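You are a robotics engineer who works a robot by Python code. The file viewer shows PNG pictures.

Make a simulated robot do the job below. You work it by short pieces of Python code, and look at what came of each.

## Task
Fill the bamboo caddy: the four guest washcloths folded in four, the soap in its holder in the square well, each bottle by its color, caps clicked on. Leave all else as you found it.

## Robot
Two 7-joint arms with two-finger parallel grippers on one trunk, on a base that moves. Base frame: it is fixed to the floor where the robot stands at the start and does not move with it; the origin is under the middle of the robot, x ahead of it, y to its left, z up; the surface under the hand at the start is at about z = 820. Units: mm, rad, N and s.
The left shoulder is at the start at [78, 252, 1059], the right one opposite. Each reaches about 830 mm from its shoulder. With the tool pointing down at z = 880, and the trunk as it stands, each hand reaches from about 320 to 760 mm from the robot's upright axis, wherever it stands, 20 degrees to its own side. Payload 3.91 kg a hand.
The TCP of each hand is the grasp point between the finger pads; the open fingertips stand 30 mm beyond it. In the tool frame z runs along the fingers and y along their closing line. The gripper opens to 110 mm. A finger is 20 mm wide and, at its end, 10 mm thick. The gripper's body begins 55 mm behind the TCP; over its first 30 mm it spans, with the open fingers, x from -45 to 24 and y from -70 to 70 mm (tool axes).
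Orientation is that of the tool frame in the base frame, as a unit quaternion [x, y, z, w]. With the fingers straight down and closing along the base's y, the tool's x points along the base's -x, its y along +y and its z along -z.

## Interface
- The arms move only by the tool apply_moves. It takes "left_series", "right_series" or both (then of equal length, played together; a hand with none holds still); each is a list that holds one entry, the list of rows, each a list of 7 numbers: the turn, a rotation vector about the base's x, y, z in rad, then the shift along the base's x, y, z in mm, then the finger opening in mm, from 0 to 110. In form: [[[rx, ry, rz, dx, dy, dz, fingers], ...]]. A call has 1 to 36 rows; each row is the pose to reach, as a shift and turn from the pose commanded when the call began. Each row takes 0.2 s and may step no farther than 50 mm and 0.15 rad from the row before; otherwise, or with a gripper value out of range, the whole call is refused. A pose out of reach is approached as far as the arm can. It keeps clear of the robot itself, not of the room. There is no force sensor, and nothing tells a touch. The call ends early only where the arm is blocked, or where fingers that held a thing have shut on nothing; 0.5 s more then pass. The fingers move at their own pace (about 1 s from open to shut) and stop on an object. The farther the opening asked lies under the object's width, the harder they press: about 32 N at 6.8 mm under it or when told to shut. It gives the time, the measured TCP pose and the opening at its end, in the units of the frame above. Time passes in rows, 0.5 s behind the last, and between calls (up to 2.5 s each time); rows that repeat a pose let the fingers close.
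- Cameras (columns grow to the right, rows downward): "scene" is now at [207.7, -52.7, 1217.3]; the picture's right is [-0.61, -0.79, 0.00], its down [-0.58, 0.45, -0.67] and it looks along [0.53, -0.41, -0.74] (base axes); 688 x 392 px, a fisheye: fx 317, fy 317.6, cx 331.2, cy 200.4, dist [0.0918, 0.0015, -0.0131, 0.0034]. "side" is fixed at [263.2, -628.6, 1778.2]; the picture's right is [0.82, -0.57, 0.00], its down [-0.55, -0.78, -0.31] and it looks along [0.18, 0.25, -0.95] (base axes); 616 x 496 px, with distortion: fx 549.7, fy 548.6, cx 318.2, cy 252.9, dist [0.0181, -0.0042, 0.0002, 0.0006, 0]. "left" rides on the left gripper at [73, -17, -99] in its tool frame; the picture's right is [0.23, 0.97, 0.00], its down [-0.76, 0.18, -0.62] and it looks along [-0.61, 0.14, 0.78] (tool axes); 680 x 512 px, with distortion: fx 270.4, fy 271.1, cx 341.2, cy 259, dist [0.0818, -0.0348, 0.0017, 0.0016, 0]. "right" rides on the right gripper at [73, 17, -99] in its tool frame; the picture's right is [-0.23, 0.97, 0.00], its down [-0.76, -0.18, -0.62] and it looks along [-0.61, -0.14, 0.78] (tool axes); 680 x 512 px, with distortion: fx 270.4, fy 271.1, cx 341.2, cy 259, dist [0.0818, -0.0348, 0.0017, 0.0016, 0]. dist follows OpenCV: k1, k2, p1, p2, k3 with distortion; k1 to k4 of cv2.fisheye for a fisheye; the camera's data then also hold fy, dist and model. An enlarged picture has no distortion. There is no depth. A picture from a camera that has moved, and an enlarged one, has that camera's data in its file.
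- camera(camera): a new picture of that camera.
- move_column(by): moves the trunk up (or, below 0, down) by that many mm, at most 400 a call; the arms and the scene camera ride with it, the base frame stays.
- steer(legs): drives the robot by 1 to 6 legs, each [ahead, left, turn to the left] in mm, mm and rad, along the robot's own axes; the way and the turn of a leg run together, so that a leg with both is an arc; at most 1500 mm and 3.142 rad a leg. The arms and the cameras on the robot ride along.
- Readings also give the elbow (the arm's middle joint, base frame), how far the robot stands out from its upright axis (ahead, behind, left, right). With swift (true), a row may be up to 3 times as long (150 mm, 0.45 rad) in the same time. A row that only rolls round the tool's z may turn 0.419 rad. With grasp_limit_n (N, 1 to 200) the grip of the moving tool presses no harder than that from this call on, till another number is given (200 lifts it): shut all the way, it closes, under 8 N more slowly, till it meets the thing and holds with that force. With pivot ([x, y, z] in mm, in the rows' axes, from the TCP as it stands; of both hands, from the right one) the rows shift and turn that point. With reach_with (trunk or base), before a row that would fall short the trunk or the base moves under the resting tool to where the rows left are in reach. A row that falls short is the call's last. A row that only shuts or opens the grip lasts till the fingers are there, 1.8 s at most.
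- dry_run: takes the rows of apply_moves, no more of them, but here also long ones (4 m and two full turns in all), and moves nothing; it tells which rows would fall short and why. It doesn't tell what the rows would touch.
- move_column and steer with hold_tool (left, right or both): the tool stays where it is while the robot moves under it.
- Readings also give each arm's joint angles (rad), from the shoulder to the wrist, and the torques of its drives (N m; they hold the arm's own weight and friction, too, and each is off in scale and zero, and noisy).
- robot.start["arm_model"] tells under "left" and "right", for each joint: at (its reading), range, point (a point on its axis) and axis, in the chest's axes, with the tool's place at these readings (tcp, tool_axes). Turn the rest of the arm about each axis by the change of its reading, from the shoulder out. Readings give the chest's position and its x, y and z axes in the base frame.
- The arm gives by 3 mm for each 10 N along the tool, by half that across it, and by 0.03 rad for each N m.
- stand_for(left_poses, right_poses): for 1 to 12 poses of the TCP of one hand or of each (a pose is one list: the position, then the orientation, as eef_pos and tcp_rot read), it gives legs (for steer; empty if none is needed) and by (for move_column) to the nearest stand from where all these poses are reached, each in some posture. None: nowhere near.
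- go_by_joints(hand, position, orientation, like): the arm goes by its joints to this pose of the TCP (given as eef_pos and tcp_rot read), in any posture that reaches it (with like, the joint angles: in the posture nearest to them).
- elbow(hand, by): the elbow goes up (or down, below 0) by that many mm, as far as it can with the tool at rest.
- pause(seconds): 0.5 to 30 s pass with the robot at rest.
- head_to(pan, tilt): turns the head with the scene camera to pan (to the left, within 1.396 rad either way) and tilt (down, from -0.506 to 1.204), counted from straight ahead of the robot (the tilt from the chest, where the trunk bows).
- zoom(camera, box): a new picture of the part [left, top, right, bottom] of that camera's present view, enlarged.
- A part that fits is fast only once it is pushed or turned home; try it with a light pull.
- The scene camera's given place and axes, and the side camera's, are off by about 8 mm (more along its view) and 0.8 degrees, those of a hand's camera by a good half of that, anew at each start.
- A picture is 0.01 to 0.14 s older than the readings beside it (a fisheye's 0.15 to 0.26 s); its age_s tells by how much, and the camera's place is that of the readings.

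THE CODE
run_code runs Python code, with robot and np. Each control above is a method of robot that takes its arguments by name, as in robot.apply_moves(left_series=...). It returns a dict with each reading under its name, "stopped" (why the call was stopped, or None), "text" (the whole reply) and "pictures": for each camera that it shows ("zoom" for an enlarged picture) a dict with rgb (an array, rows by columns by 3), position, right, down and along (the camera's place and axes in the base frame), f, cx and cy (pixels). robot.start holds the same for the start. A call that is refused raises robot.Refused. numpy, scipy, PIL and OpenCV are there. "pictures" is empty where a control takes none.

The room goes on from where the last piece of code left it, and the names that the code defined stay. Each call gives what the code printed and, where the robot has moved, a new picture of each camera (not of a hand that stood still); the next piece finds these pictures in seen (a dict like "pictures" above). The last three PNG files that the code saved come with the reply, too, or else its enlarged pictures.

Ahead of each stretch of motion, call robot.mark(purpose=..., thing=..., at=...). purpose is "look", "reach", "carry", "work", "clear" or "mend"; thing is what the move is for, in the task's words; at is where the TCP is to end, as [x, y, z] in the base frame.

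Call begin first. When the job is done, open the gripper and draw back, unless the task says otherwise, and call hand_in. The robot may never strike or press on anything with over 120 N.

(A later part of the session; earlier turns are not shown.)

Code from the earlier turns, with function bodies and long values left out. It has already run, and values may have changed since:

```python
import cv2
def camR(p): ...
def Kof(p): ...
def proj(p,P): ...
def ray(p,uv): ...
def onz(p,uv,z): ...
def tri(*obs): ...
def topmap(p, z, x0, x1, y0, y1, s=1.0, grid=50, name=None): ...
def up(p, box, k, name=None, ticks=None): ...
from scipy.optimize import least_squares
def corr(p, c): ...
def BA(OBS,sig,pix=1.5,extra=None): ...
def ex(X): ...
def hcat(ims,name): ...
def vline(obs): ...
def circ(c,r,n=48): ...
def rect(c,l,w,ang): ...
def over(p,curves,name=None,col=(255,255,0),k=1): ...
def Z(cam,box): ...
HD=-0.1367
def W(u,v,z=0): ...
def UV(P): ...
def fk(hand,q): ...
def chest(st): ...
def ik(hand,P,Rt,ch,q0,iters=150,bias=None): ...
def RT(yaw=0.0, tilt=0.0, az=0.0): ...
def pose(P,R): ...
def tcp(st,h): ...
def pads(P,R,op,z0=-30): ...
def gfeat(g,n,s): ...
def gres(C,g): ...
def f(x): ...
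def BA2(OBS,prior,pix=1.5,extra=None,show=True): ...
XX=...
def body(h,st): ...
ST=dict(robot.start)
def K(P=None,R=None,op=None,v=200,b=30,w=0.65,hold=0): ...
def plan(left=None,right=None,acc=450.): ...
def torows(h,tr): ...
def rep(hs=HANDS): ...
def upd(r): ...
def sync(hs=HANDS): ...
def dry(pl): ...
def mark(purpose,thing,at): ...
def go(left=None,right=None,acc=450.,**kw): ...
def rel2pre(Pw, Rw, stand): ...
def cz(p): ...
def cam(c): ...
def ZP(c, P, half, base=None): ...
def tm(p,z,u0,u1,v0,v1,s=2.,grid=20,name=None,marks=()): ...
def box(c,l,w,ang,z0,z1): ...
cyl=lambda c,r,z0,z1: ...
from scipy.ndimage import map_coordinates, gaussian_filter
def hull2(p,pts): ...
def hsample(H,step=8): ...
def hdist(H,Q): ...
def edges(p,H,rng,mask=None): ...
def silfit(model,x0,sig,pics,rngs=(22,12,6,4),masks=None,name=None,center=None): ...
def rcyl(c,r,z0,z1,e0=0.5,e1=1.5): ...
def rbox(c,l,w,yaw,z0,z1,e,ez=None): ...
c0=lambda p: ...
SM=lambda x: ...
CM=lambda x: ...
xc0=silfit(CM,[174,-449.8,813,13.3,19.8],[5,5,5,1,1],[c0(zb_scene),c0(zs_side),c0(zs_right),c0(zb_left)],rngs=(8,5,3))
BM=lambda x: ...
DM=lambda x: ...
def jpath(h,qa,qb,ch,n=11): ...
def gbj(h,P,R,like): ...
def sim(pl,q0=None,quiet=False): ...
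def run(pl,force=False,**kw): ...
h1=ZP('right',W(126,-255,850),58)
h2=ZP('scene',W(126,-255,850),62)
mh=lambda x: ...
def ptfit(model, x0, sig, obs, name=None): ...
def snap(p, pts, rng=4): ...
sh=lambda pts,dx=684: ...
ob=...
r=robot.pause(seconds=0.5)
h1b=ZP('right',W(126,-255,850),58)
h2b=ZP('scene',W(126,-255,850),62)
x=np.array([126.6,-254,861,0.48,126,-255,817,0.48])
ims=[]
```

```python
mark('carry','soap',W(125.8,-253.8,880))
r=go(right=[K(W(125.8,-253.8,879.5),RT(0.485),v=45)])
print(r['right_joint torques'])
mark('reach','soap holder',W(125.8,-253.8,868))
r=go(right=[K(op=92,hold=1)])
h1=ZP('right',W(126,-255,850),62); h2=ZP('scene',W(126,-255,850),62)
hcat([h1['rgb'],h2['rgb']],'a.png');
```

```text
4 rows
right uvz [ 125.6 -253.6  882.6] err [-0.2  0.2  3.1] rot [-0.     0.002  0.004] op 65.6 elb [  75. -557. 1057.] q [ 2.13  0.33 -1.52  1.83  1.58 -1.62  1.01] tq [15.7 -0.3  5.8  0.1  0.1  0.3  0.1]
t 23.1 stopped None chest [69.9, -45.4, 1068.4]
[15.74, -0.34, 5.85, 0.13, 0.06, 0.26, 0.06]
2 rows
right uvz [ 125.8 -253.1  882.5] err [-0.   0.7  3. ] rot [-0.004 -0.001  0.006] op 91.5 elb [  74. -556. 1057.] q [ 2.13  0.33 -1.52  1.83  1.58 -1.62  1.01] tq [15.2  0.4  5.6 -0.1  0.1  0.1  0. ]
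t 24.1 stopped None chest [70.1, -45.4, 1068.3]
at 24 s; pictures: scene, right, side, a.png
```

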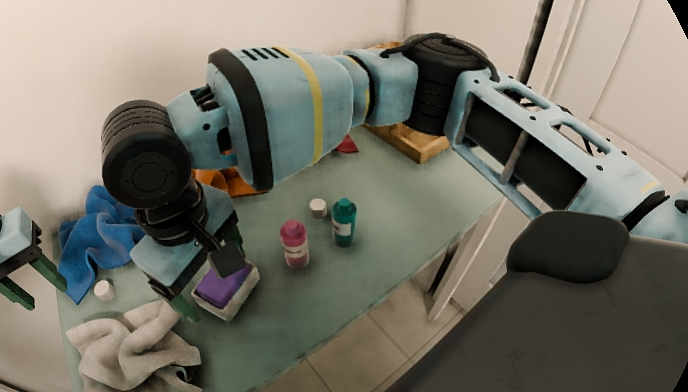

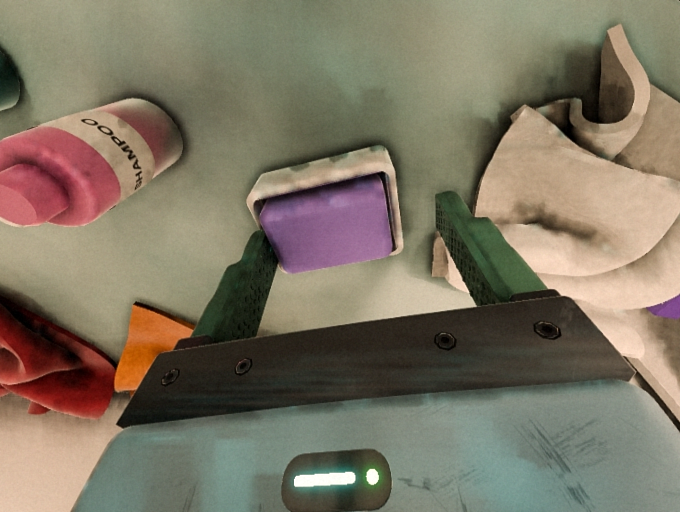

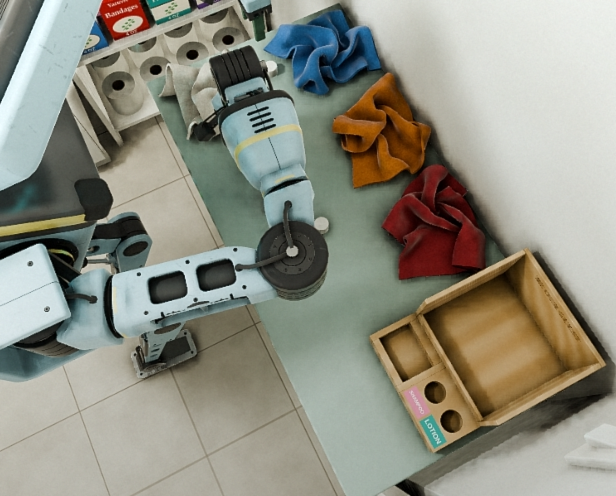

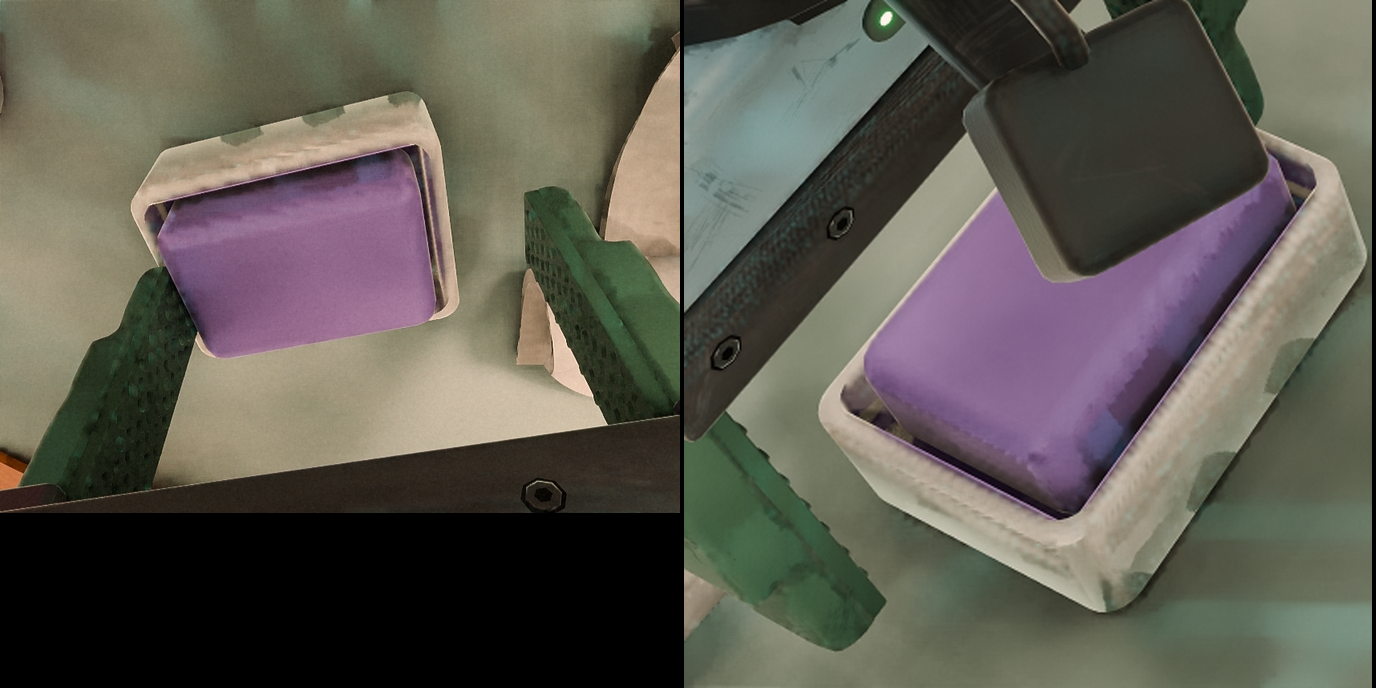

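```python
md=lambda x:DM(x[:4].tolist()+[80,58,32,5.6])
ob=[(h1,None,{0:snap(h1,[(185,141),(270,122),(365,97),(410,91),(148,172),(133,212),(150,250),(433,130),(446,200),(457,280),(445,318),(203,349)])}),
    (h2,0,{0:snap(h2,sh([(830,440),(865,490),(950,543),(1060,596),(1130,595),(1220,470),(1340,305),(1358,220),(1330,163),(1290,141),(835,368),(900,293),(980,203)]))})]
x=ptfit(md,[132,-264,817,0.48],[8,8,8,.1],ob,'a.png')
x=ptfit(md,[132,-264,817,0.48],[8,8,8,.1],ob[:1])
```

```text
fit [ 131.845 -264.185  815.898    0.488    0.91    -0.512] rms 1.92
fit [ 131.526 -264.126  816.845    0.497] rms 1.61
at 24 s; pictures: a.png
```

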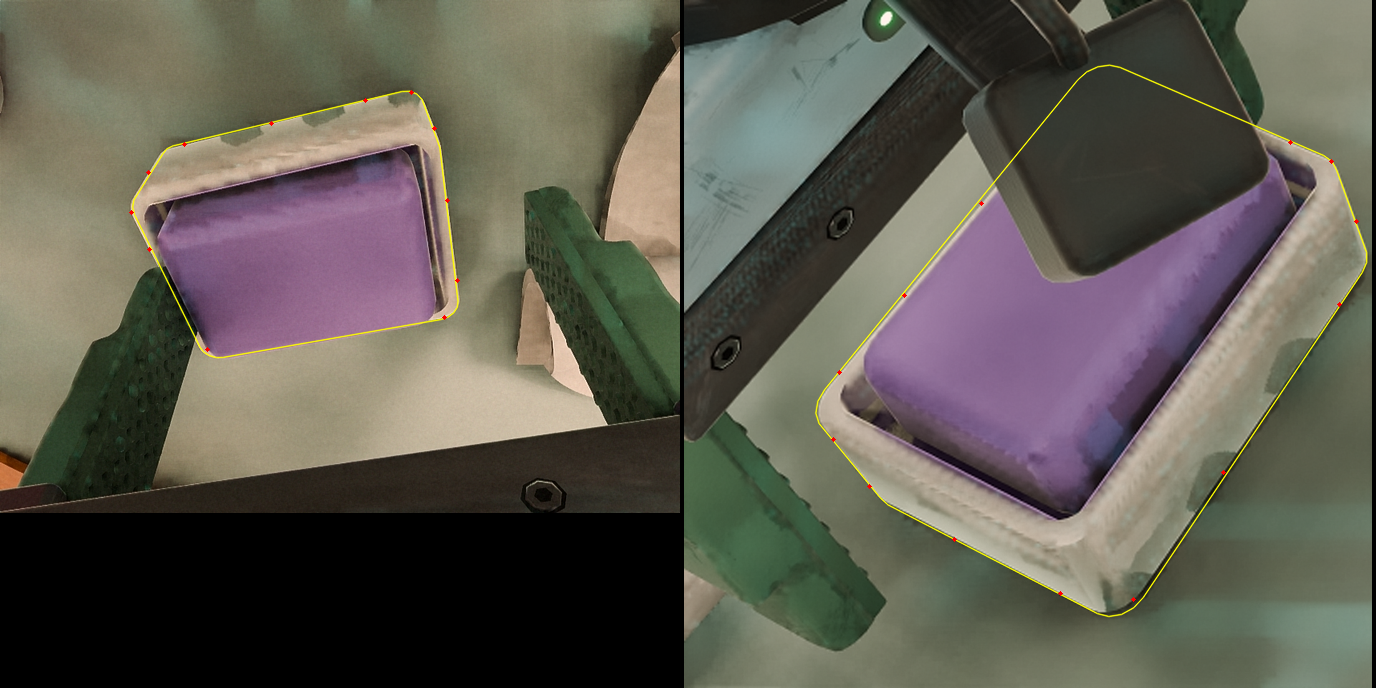

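```python
mark('reach','soap holder',W(131.7,-264.1,872.5))
r=go(right=[K(W(125.8,-253.8,888),op=96,v=60,b=3),K(W(131.7,-264.1,888),RT(0.49),v=60,b=3),K(W(131.7,-264.1,872.5),v=50,b=0),K(op=0)],grasp_limit_n=22)
if 74<ST['right_opening']<84:
    mark('carry','soap holder',W(192,-730,912))
    pl=plan(right=[K(W(134,-268,965),v=130,b=35),K(W(185,-480,968),RT(0.2),b=80),K(W(190,-722,960),RT(0.0),b=35),K(W(192,-730,922),v=110,b=5),K(W(192,-730,912),v=30)])
    if sim(pl): r=run(pl)
```

```text
5 rows
right uvz [ 131.9 -263.9  872.5] err [0.2 0.2 0. ] rot [0.005 0.005 0.005] op 79.7 elb [  72. -566. 1054.] q [ 2.12  0.36 -1.54  1.83  1.57 -1.6   0.97] tq [18.2 -0.1  8.   0.4 -0.1 -0.1  0. ]
t 26.0 stopped None chest [70.5, -45.5, 1069.2]
sim right 20 rows; elbow min [-110. -780. 1061.] max [  72. -567. 1101.] wrist max u 191 min v -730 q [ 2.16  1.23 -1.47  1.49  1.57 -1.69  0.26] margin [0.71 0.76 1.04 0.66 1.13 0.2  2.02] err 0.001 
20 rows
right uvz [ 192.7 -730.2  911.2] err [ 0.7 -0.2 -0.8] rot [0.01  0.001 0.009] op 79.7 elb [-109. -780. 1060.] q [ 2.13  1.23 -1.42  1.48  1.56 -1.7   0.25] tq [15.4  1.   8.5  0.7  0.   0.   0. ]
t 30.4 stopped None chest [70.7, -45.8, 1068.4]
at 30 s; pictures: scene, right, side
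```

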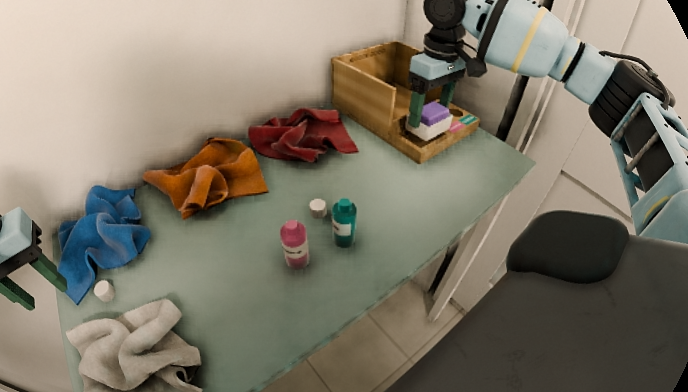

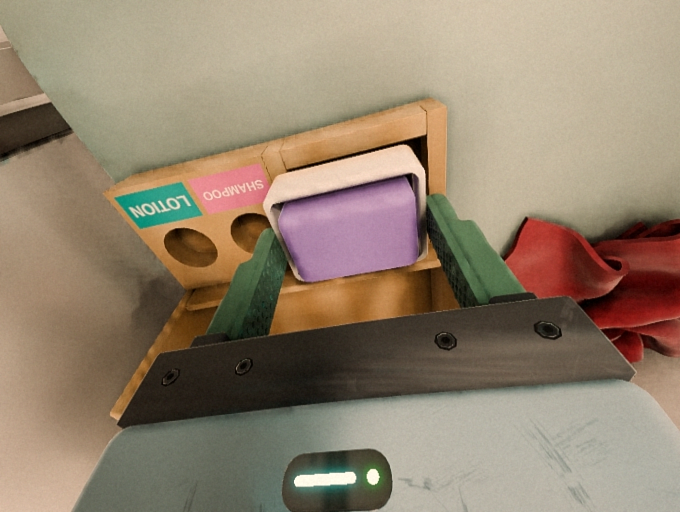

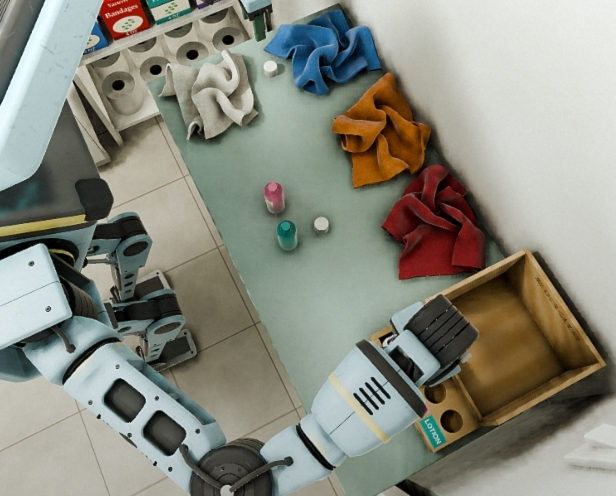

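```python
h1=ZP('right',W(190,-735,855),66); h2=ZP('scene',W(190,-735,858),72); h3=ZP('right',W(190,-835,846),66)
# deck model in table axes, relative to the well centre
WC=np.array([192.95,-726.9])
def deck(x):
    c=W(x[0],x[1],x[2]); a=HD+x[3]; e=np.array([np.cos(a),np.sin(a),0]); f=np.array([-np.sin(a),np.cos(a),0]); D=lambda du,dv:c+du*e+dv*f
    return D
def deckcurves(x):
    D=deck(x); return [np.array([D(a*30.5,b*41.5) for a,b in ((1,1),(1,-1),(-1,-1),(-1,1),(1,1))]),circ(D(9.6,-79.7),18.2),circ(D(9.6,-131.5),18.2),
        np.array([D(-36.7,-57),D(-36.7,-104.5),D(-13.8,-104.5),D(-13.8,-57),D(-36.7,-57)]),np.array([D(-36.6,-108.2),D(-36.6,-155.4),D(-13.8,-155.4),D(-13.8,-108.2),D(-36.6,-108.2)])]
ims=[]
for p in (h1,h2):
    im=p['rgb'].copy()
    for m in md(np.array([192.7,-730.2,855.3,0.0])): cv2.polylines(im,[np.round(hull2(p,m)*16).astype(np.int32)],True,(255,255,0),1,cv2.LINE_AA,4)
    ims.append(over(dict(p,rgb=im),deckcurves([192,-730,846,0]),col=(0,255,255)))
hcat(ims,'a.png'); hcat([h1['rgb'],h2['rgb']],'b.png'); over(h3,deckcurves([192,-730,846,0]),'c.png',col=(0,255,255));
```

```text
at 30 s; pictures: a.png, b.png, c.png
```

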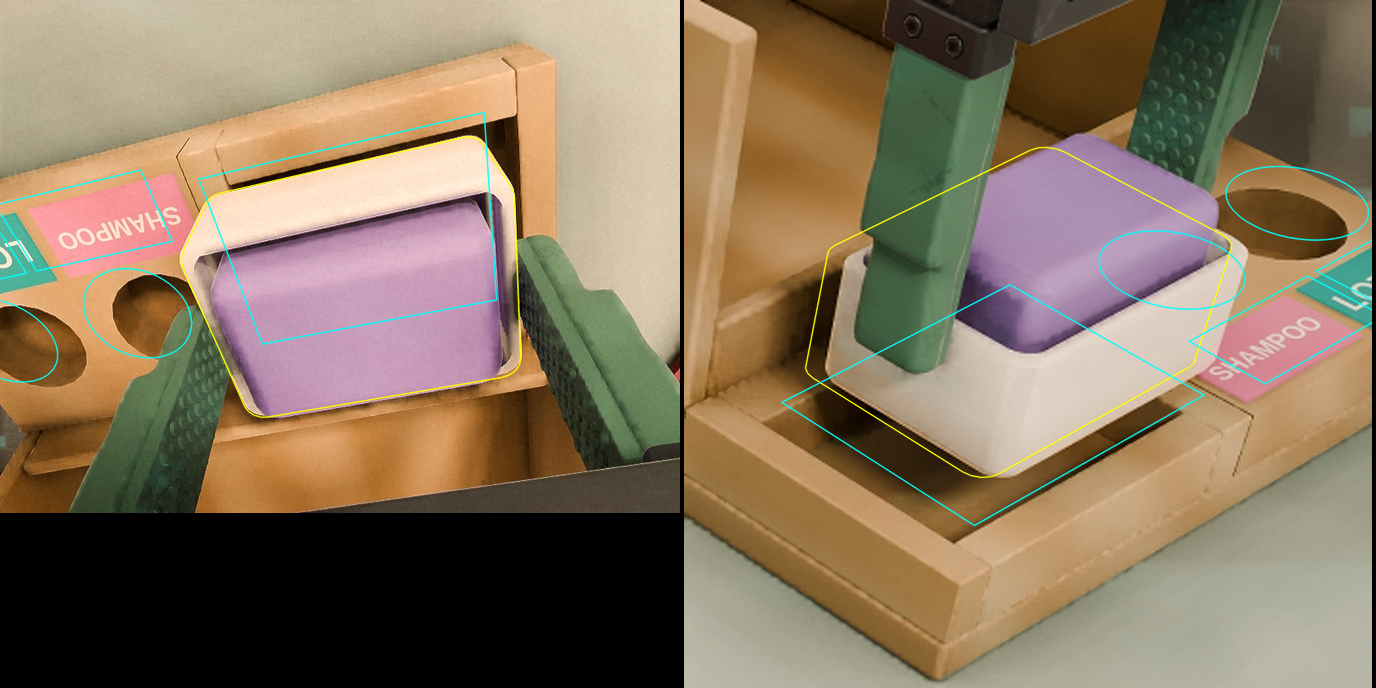

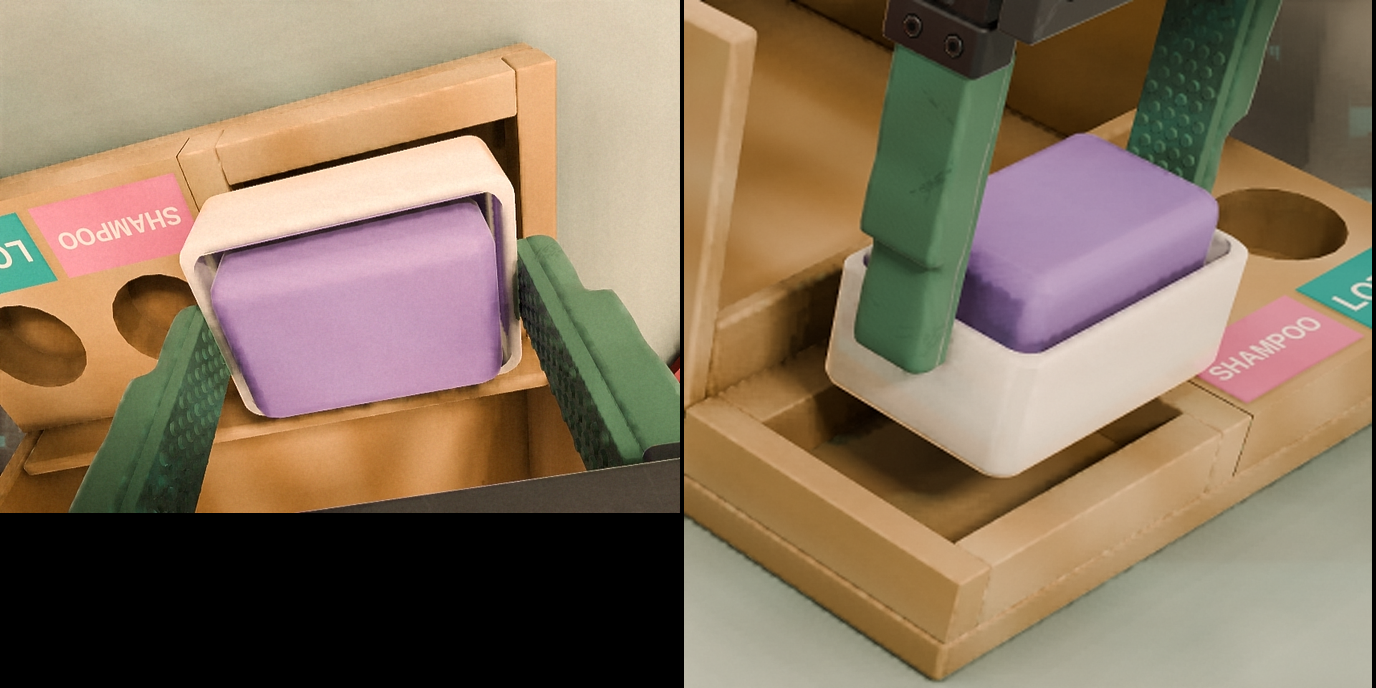

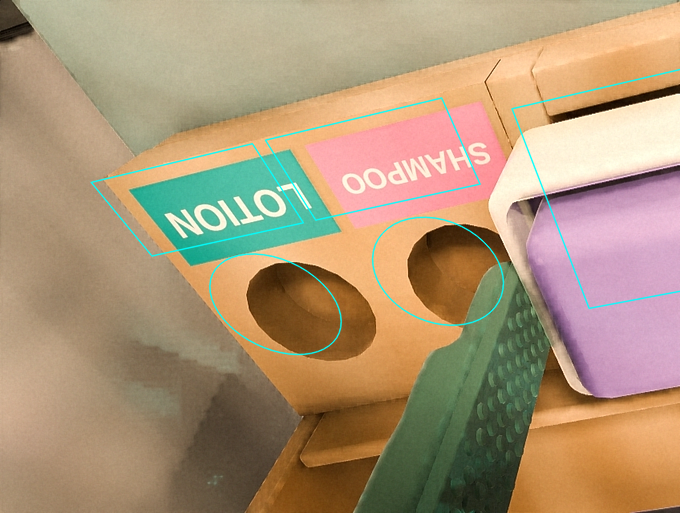

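```python
DF={k:UV(XX[k])[:2]-WC for k in ('wFL','wFR','wBL','wBR','SFL','SFR','SBL','SBR','LFL','LFR','LBL','LBR','holeS','holeL')}
DF.update(wFL=[-30.5,41.4],wFR=[-30.5,-41.4],wBL=[30.5,41.4],wBR=[30.5,-41.4],SFL=[-36.7,-56.8],SBL=[-13.8,-56.8],SFR=[-36.7,-104.4],SBR=[-13.8,-104.4],LFL=[-36.7,-108.1],LBL=[-13.8,-108.1],LFR=[-36.7,-155.4],LBR=[-13.8,-155.4])
def jointfit(model,x0,sig,obs,name=None):
    # x = deck(4) + model params; obs: (pic, free cam idx, deck points, outline points)
    x0=np.array(x0,float); n=len(x0); nf=len({o[1] for o in obs if o[1] is not None})
    def pc(p,k,x): return p if k is None else corr(p,np.r_[0,0,0,x[n+3*k:n+3*k+3]])
    def f(x):
        D=deck(x[:4]); ms=model(x[4:n]); r=[]
        for p,k,dp,op in obs:
            q=pc(p,k,x)
            for a,uv in dp.items(): r+=list(proj(q,D(*DF[a]))[0]-uv)
            for i,pts in op.items(): r+=list(hdist(hull2(q,ms[i]),np.array(pts,float)))
        return np.r_[r,(x[:n]-x0)/np.array(sig),x[n:]/6]
    s=least_squares(f,np.r_[x0,np.zeros(3*nf)],loss='soft_l1',f_scale=2,x_scale=np.r_[sig,[5]*(3*nf)]); print('deck',s.x[:4].round(3),'thing',s.x[4:n].round(3),'cams',s.x[n:].round(1),'rms',np.sqrt(np.mean(s.fun**2)).round(2))
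    if name:
        ims=[]
        for p,k,dp,op in obs:
            q=pc(p,k,s.x); im=np.ascontiguousarray(p['rgb']).copy()
            for m in model(s.x[4:n]): cv2.polylines(im,[np.round(hull2(q,m)*16).astype(np.int32)],True,(255,255,0),1,cv2.LINE_AA,4)
            ims.append(over(dict(q,rgb=im),deckcurves(s.x[:4]),col=(0,255,255)))
        hcat(ims,name)
    return s.x
ob=[(h1,None,dict(wFL=(517,117),wFR=(228,183),SFL=(175,174),SFR=(30,209),SBR=(70,277)),{0:snap(h1,[(250,187),(340,165),(440,141),(480,138),(500,162),(516,215),(521,350),(500,380),(195,220),(181,262),(195,295),(237,392)],3)}),
    (h3,None,dict(SFL=(481,104),SFR=(306,146),SBR=(353,226),LFL=(291,150),LFR=(129,188),LBR=(191,265),LBL=(342,232)),{}),
    (h2,0,dict(wFL=(270,541),wFR=(499,416),wBL=(78,423),SFL=(566,403),SBR=(606,296),SFR=(680,334),LBL=(612,291)),{0:snap(h2,sh([(836,300),(827,360),(850,398),(920,439),(980,472),(1040,467),(1120,419),(1195,374),(1226,325),(1243,270),(1230,235)]),3)})]
x=jointfit(md,[192,-720,846,0,192.7,-730.2,855.3,0],[8,8,8,.05,8,8,8,.05],ob,'a.png')
x2=jointfit(md,[192,-720,846,0,192.7,-730.2,855.3,0],[8,8,8,.05,8,8,8,.05],ob[:2])
```

```text
deck [ 195.495 -721.515  844.97     0.005] thing [ 192.299 -729.91   857.428    0.008] cams [-3.9 -2.3 -0.4] rms 1.88
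deck [ 195.229 -720.872  846.209    0.007] thing [ 192.179 -730.023  856.459    0.006] cams [] rms 1.28
at 30 s; pictures: none, as the robot has not moved
```

```python
mark('carry','soap holder',W(195.1,-721.3,881.5))
r=go(right=[K(W(195.1,-721.3,908),v=35,b=2),K(W(195.1,-721.3,896),v=25,b=3),K(W(195.1,-721.3,881.5),v=30)])
h1=ZP('right',W(195,-722,845),66); h2=ZP('scene',W(195,-722,850),72); hcat([h1['rgb'],h2['rgb']],'a.png');
```

```text
7 rows
right uvz [ 195.8 -721.3  884.6] err [ 0.7 -0.   3.1] rot [ 0.01  -0.001  0.009] op 79.7 elb [-107. -779. 1056.] q [ 2.1   1.22 -1.48  1.5   1.57 -1.63  0.27] tq [11.  -0.1  6.   1.   0.2 -0.1 -0. ]
t 32.1 stopped None chest [70.0, -45.7, 1069.1]
at 32 s; pictures: scene, right, side, a.png
```

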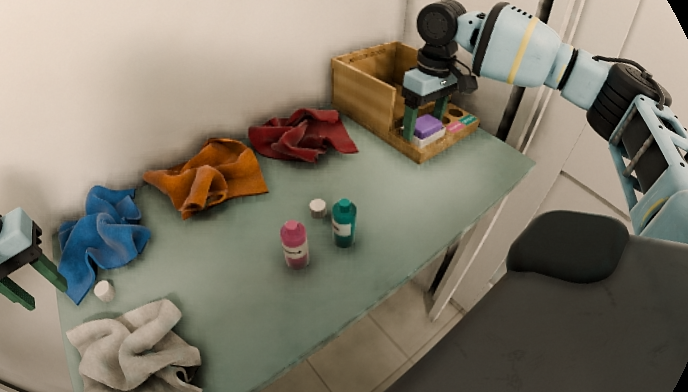

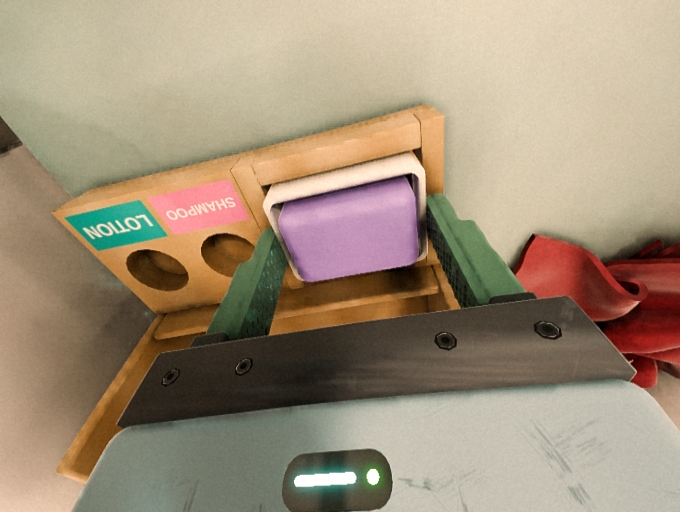

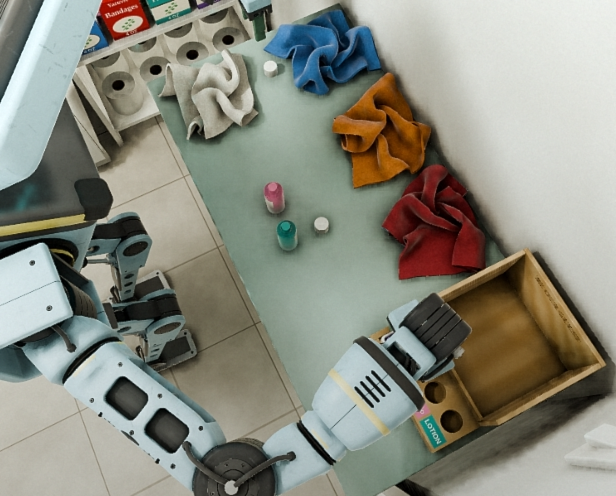

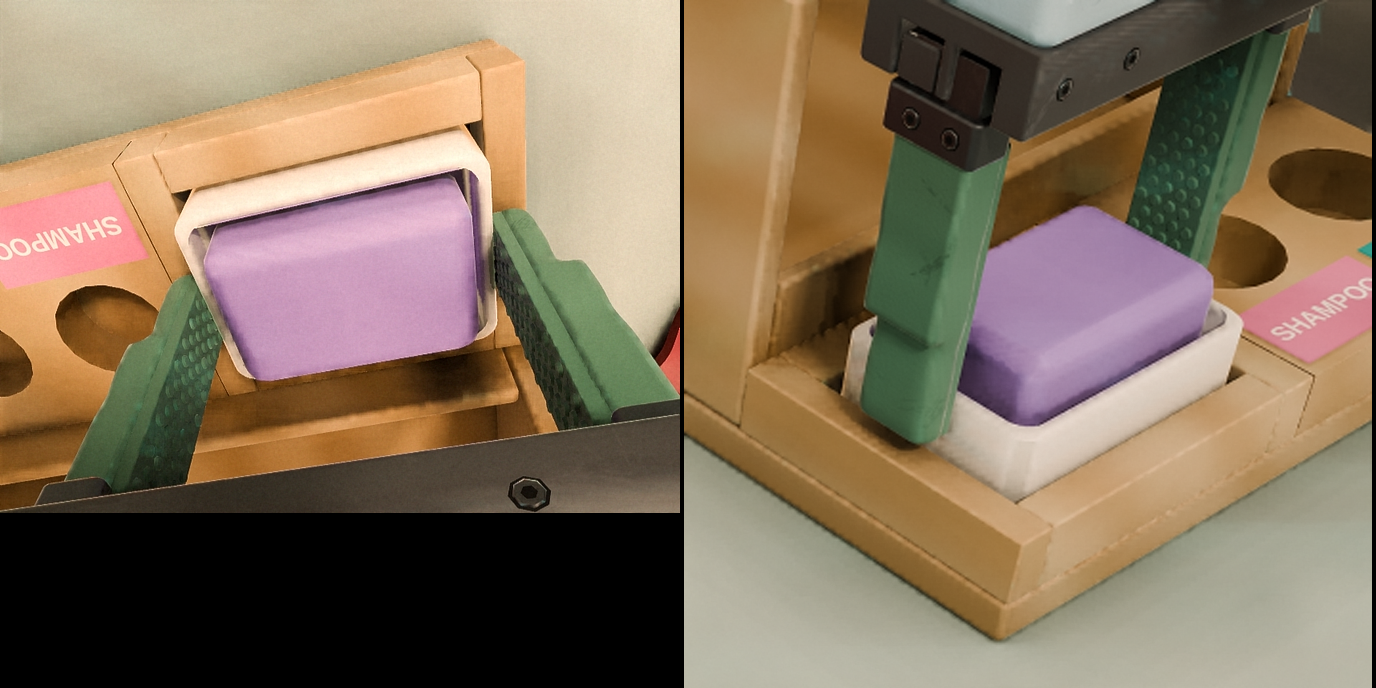

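```python
mark('clear','soap holder',W(193,-715,945))
r=go(right=[K(W(195.3,-721.3,884.5),op=90,v=30,b=0,hold=1)])
mark('reach','cap',W(174,-450,890))
pl=plan(right=[K(W(194,-721,945),v=140,b=30),K(W(180,-520,945),RT(0),op=50,b=50),K(W(174,-450,900),v=140,b=10),K(W(174,-450,890),v=50)])
if sim(pl): r=run(pl)
h1=ZP('right',W(174,-450,828),30); h2=ZP('right',W(106,-449,870),50)
xb=silfit(CM,[174,-450,817,*xc0[3:]],[5,5,8,.001,.01],[h1],rngs=(45,25,12,6,4),name='a.png')
```

```text
2 rows
right uvz [ 195.9 -721.   884.1] err [ 0.6  0.3 -0.4] rot [0.008 0.001 0.007] op 89.6 elb [-107. -779. 1056.] q [ 2.1   1.22 -1.48  1.5   1.56 -1.63  0.28] tq [14.1  0.9  8.   0.7  0.   0.  -0. ]
t 32.7 stopped None chest [70.1, -45.7, 1069.0]
sim right 12 rows; elbow min [-107. -779. 1056.] max [  -3. -702. 1075.] wrist max u 194 min v -721 q [ 2.12  0.83 -1.48  1.88  1.58 -1.65  1.06] margin [0.76 1.23 1.08 0.63 1.21 0.24 1.95] err 0.001 
12 rows
right uvz [ 174.4 -449.6  889.8] err [ 0.4  0.4 -0.2] rot [0.004 0.002 0.003] op 50.0 elb [  -4. -701. 1055.] q [ 2.1   0.83 -1.47  1.88  1.58 -1.65  1.05] tq [16.3 -0.1  7.8 -0.  -0.   0.1 -0. ]
t 35.6 stopped None chest [70.0, -45.5, 1071.3]
fit [ 173.834 -447.726  816.239   13.62    20.195] median px 0.04
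at 36 s; pictures: scene, right, side, a.png
```

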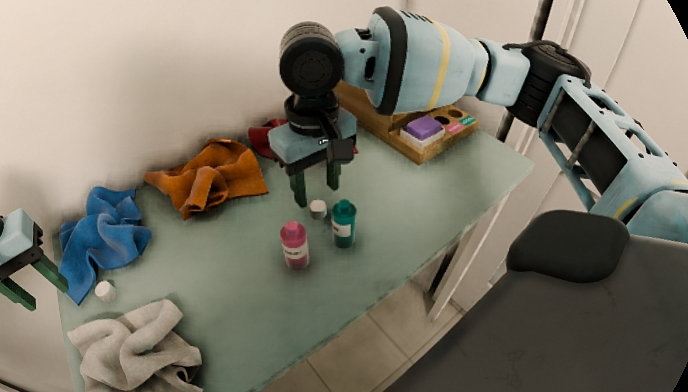

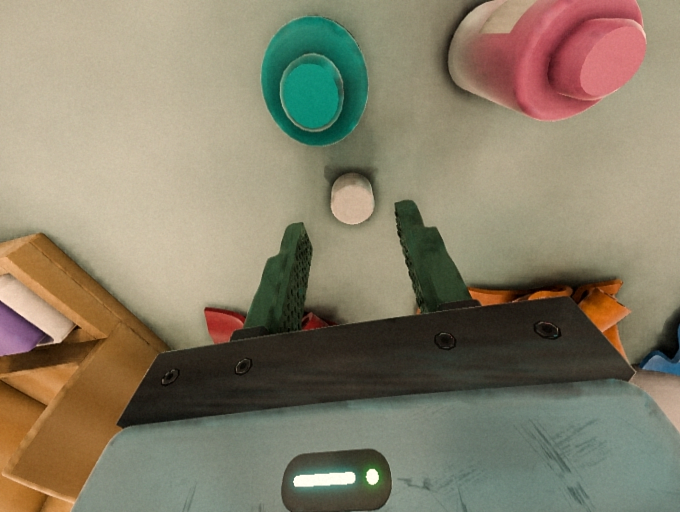

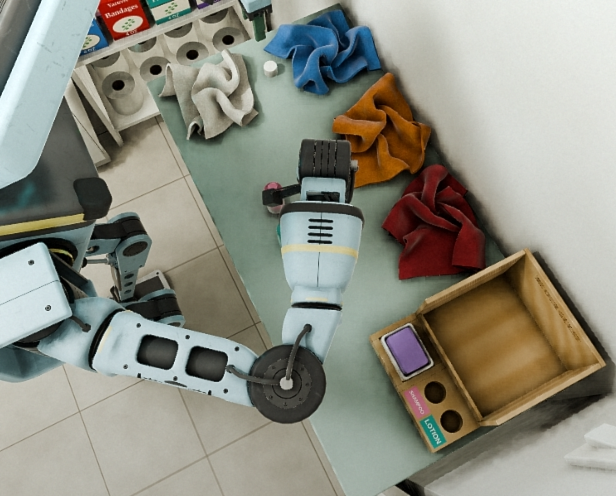

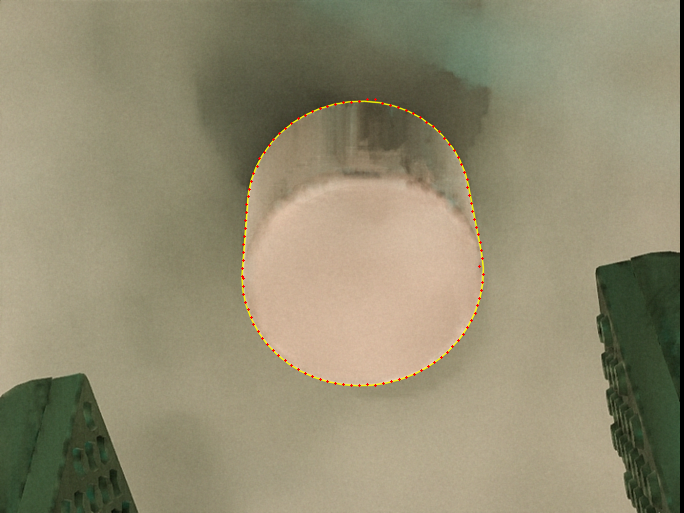

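```python
hf=cz(cam('right'))
teal=UV(onz(hf,(310,94),901)); pink=UV(onz(hf,(613,58),901)); print(teal,pink)
BM1=lambda x:BM(list(x[:3])+[17.06,75.3,8.75,84.6,5.8])
xt=silfit(lambda x:BM1(x)[:1],[teal[0],teal[1],816.5],[4,4,.5],[h2],rngs=(14,8,5),name='a.png')
mark('reach','cap',W(173.6,-447.9,855.5))
r=go(right=[K(W(173.5,-448.0,855.5),op=44,v=70,b=0),K(op=0)],grasp_limit_n=30)
if 22<ST['right_opening']<30:
    mark('carry','cap',W(xt[0],xt[1],947))
    r=go(right=[K(W(172,-448,958),v=140,b=30),K(W(xt[0],xt[1],960),v=120,b=10),K(W(xt[0],xt[1],946),v=35)])
```

```text
[ 104.449 -447.229  901.   ] [ 115.171 -369.782  901.   ]
fit [ 105.242 -447.343  816.055] median px 0.43
4 rows
right uvz [ 173.5 -448.   855.3] err [-0.  -0.  -0.2] rot [0.006 0.004 0.003] op 25.9 elb [  -3. -701. 1043.] q [ 2.07  0.83 -1.52  1.88  1.53 -1.58  1.05] tq [16.6  0.6  8.   0.8  0.   0.   0. ]
t 37.0 stopped None chest [70.3, -45.6, 1070.0]
9 rows
right uvz [ 105.2 -447.2  946.2] err [-0.   0.1  0.2] rot [0.002 0.004 0.003] op 25.9 elb [ -24. -722. 1080.] q [ 2.18  0.91 -1.39  2.12  1.72 -1.74  1.22] tq [14.7  0.3  7.4 -0.5 -0.1  0.1 -0. ]
t 39.1 stopped None chest [69.4, -45.5, 1074.7]
at 39 s; pictures: scene, right, side, a.png
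```

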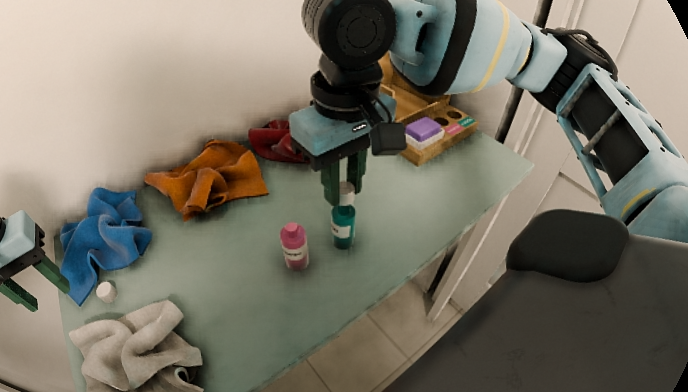

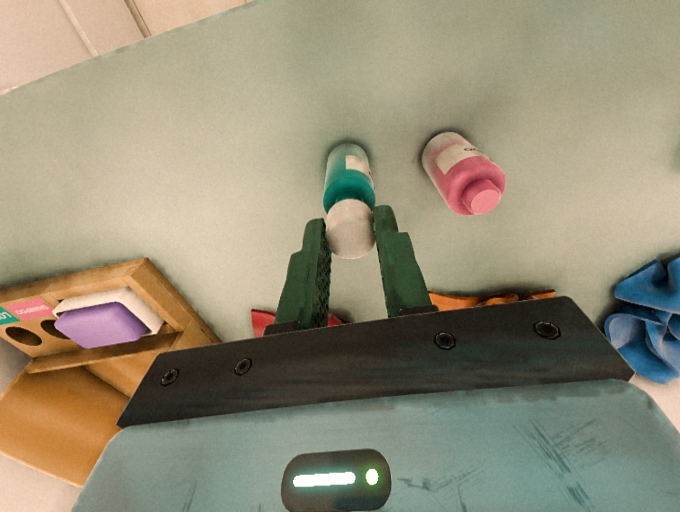

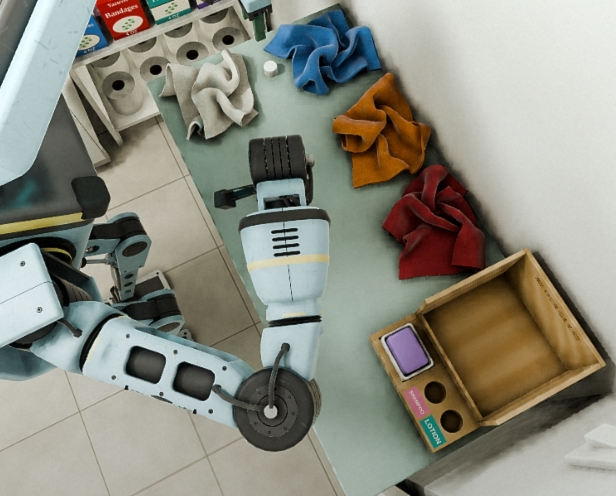

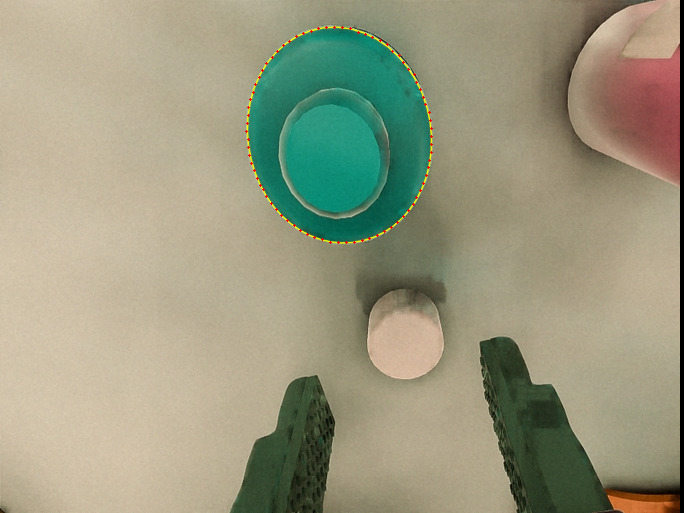

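```python
h1=ZP('right',W(105,-447,895),34); h2=ZP('scene',W(105,-447,885),45)
CBM=lambda x:CM(list(x[:3])+[13.62,20.2])+BM1(x[3:6])
def showm(ms,pics,name):
    ims=[]
    for p in pics:
        im=np.ascontiguousarray(p['rgb']).copy()
        for m in ms: cv2.polylines(im,[np.round(hull2(p,m)*16).astype(np.int32)],True,(255,255,0),1,cv2.LINE_AA,4)
        ims.append(im)
    hcat(ims,name)
showm(CBM([105.4,-447,907.2,105.2,-447.3,816.1]),[h1,h2],'a.png'); hcat([h1['rgb'],h2['rgb']],'b.png');
```

```text
at 39 s; pictures: a.png, b.png
```

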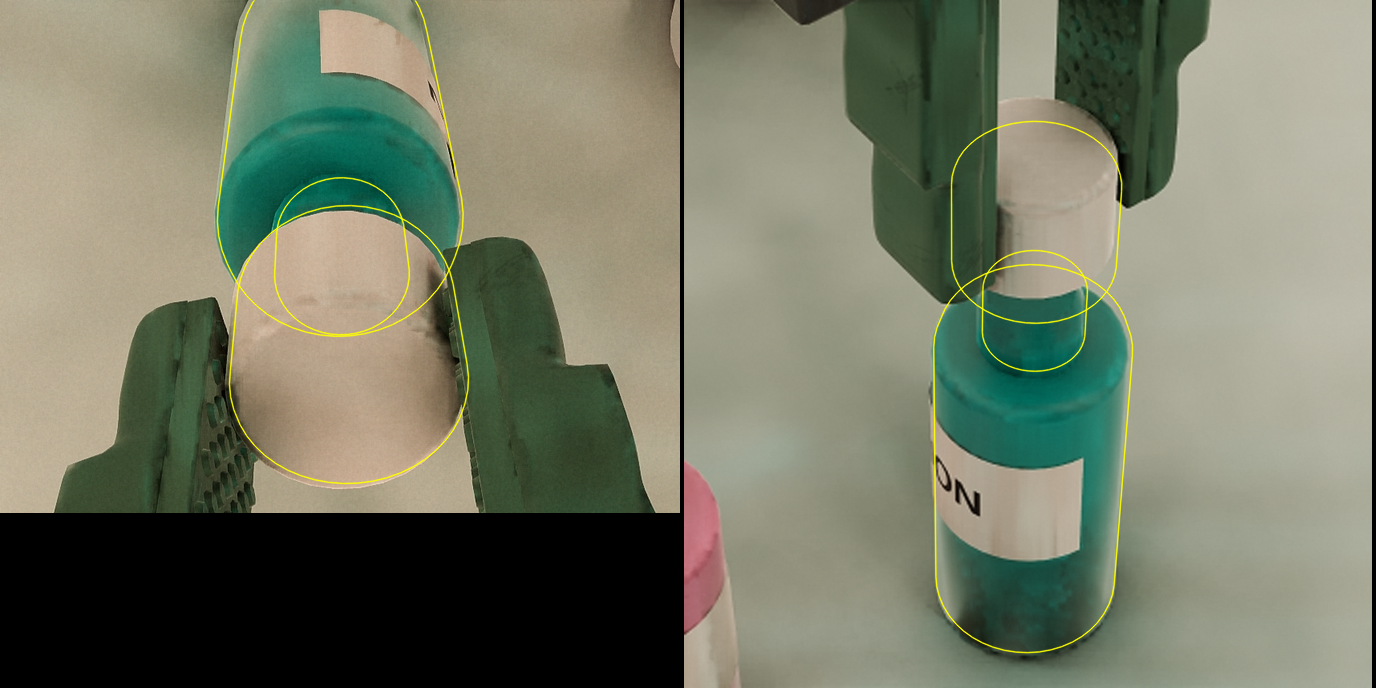

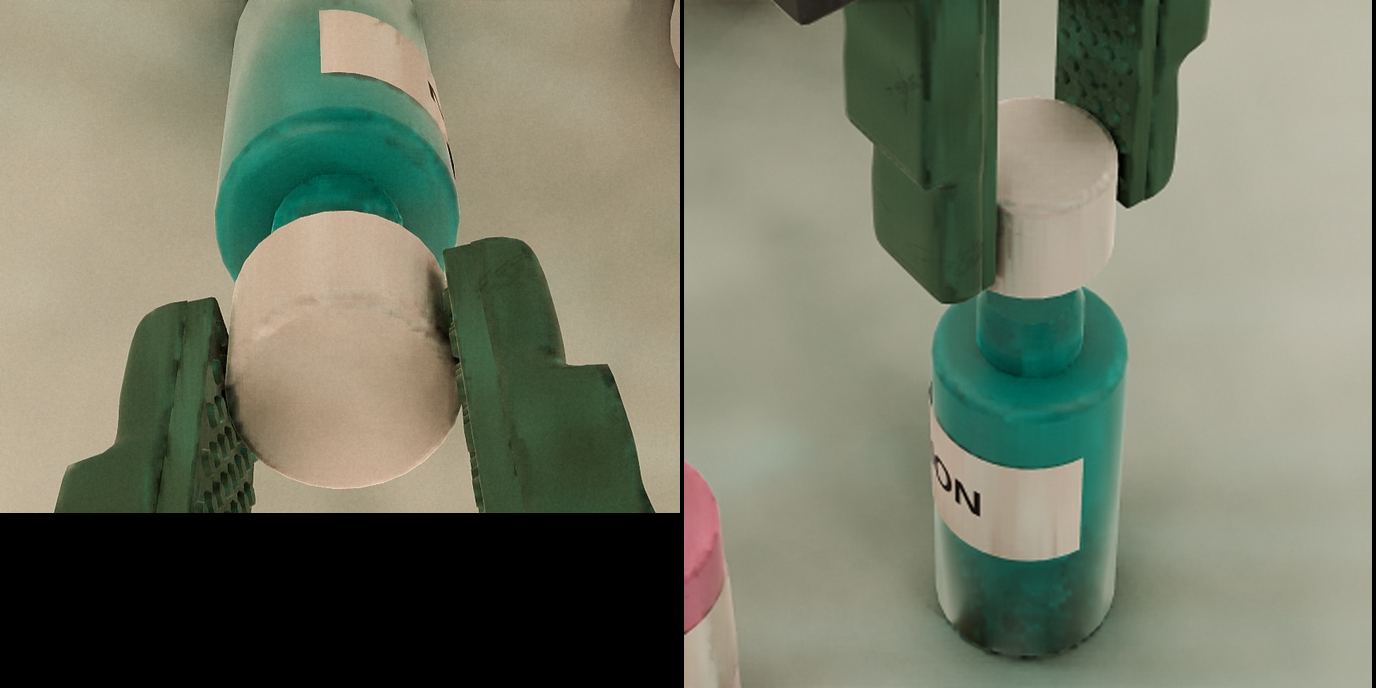

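```python
mark('work','cap',W(104.5,-447.4,928))
r=go(right=[K(W(104.5,-447.4,942),v=25,b=1),K(W(104.5,-447.4,924),v=22)])
h1=ZP('right',W(105,-447,895),34); h2=ZP('scene',W(105,-447,885),45); hcat([h1['rgb'],h2['rgb']],'b.png');
```

```text
5 rows
right uvz [ 105.2 -447.   928.1] err [0.7 0.4 4.1] rot [ 0.002 -0.002  0.003] op 25.9 elb [ -26. -723. 1071.] q [ 2.14  0.92 -1.41  2.13  1.67 -1.71  1.22] tq [10.8  0.7  4.7 -0.4 -0.1  0.2 -0. ]
t 40.4 stopped None chest [68.8, -45.4, 1075.0]
at 40 s; pictures: scene, right, side, b.png
```

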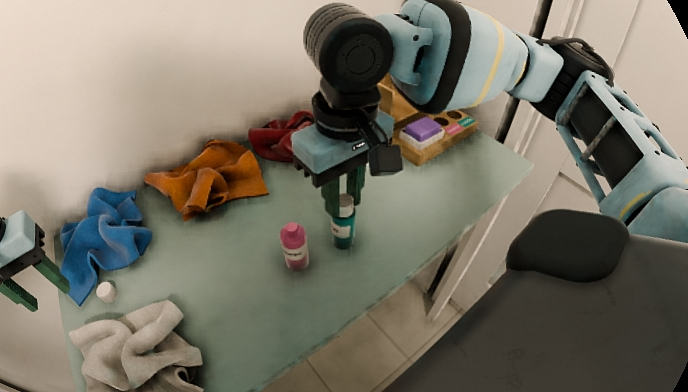

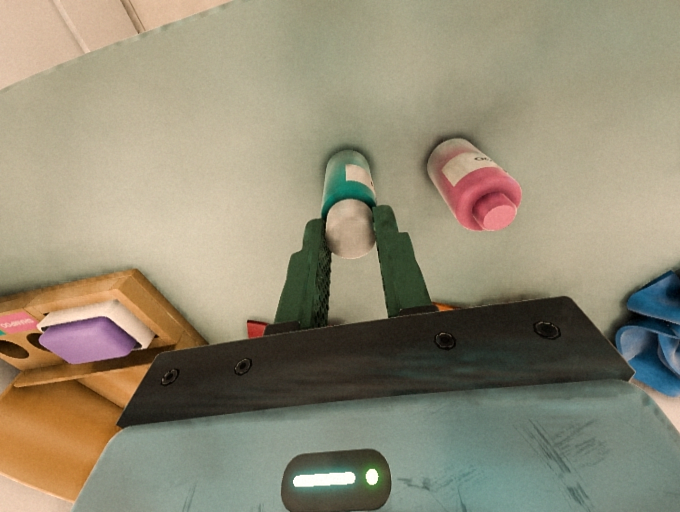

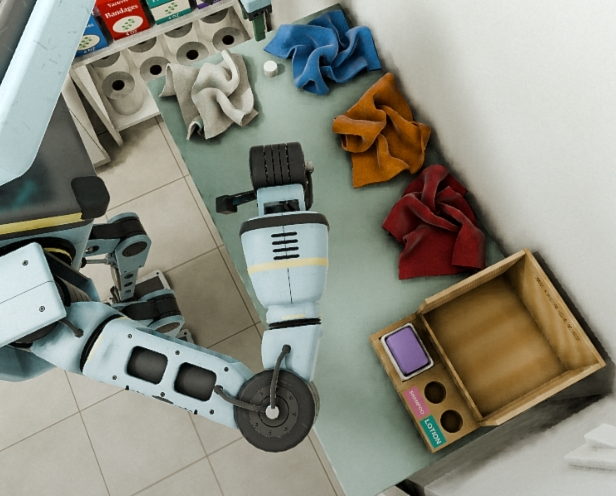

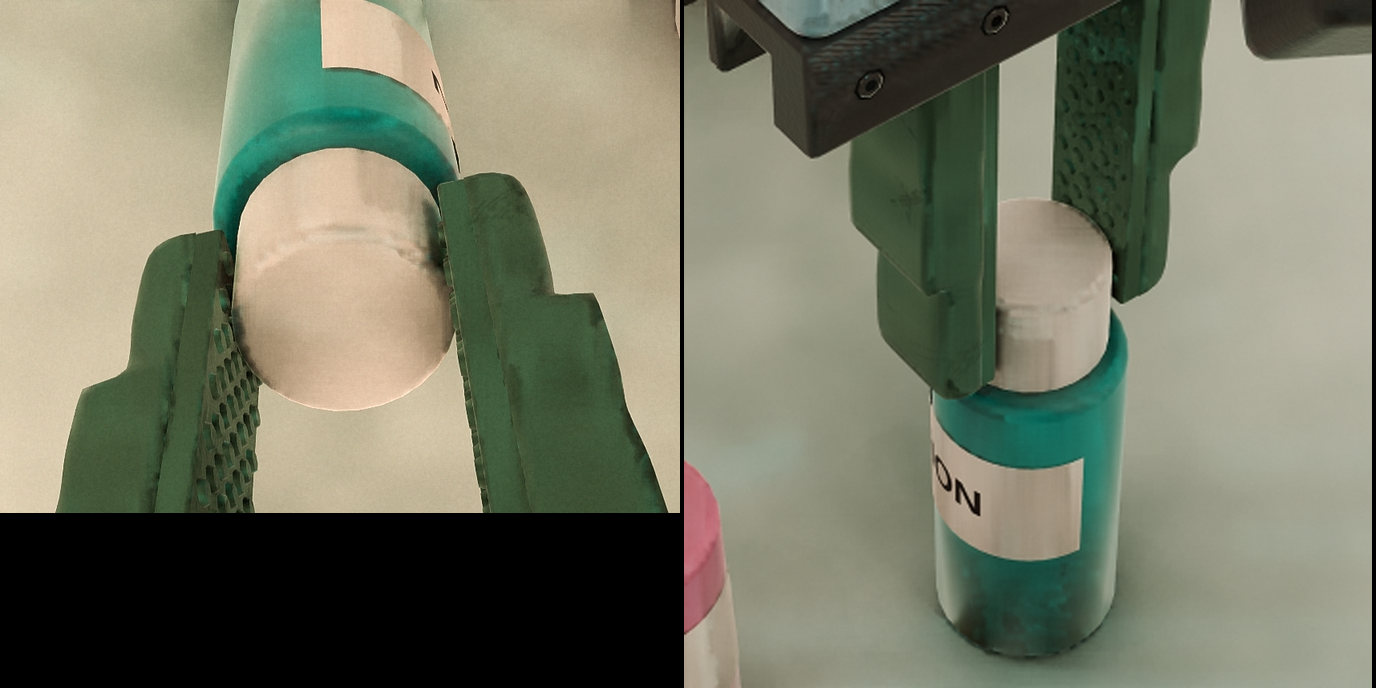

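```python
r=go(right=[K(W(104.7,-447.3,913.5),v=20)])
h1=ZP('right',W(105,-447,895),34); h2=ZP('scene',W(105,-447,885),45); hcat([h1['rgb'],h2['rgb']],'b.png');
```

```text
3 rows
right uvz [ 105.7 -446.7  922.6] err [1.  0.6 9.1] rot [ 0.002 -0.004  0.005] op 25.9 elb [ -26. -723. 1068.] q [ 2.13  0.92 -1.41  2.14  1.65 -1.7   1.22] tq [ 7.   0.2  1.6  0.2 -0.1  0.5  0. ]
t 41.3 stopped None chest [68.4, -45.1, 1074.9]
at 41 s; pictures: scene, right, side, b.png
```

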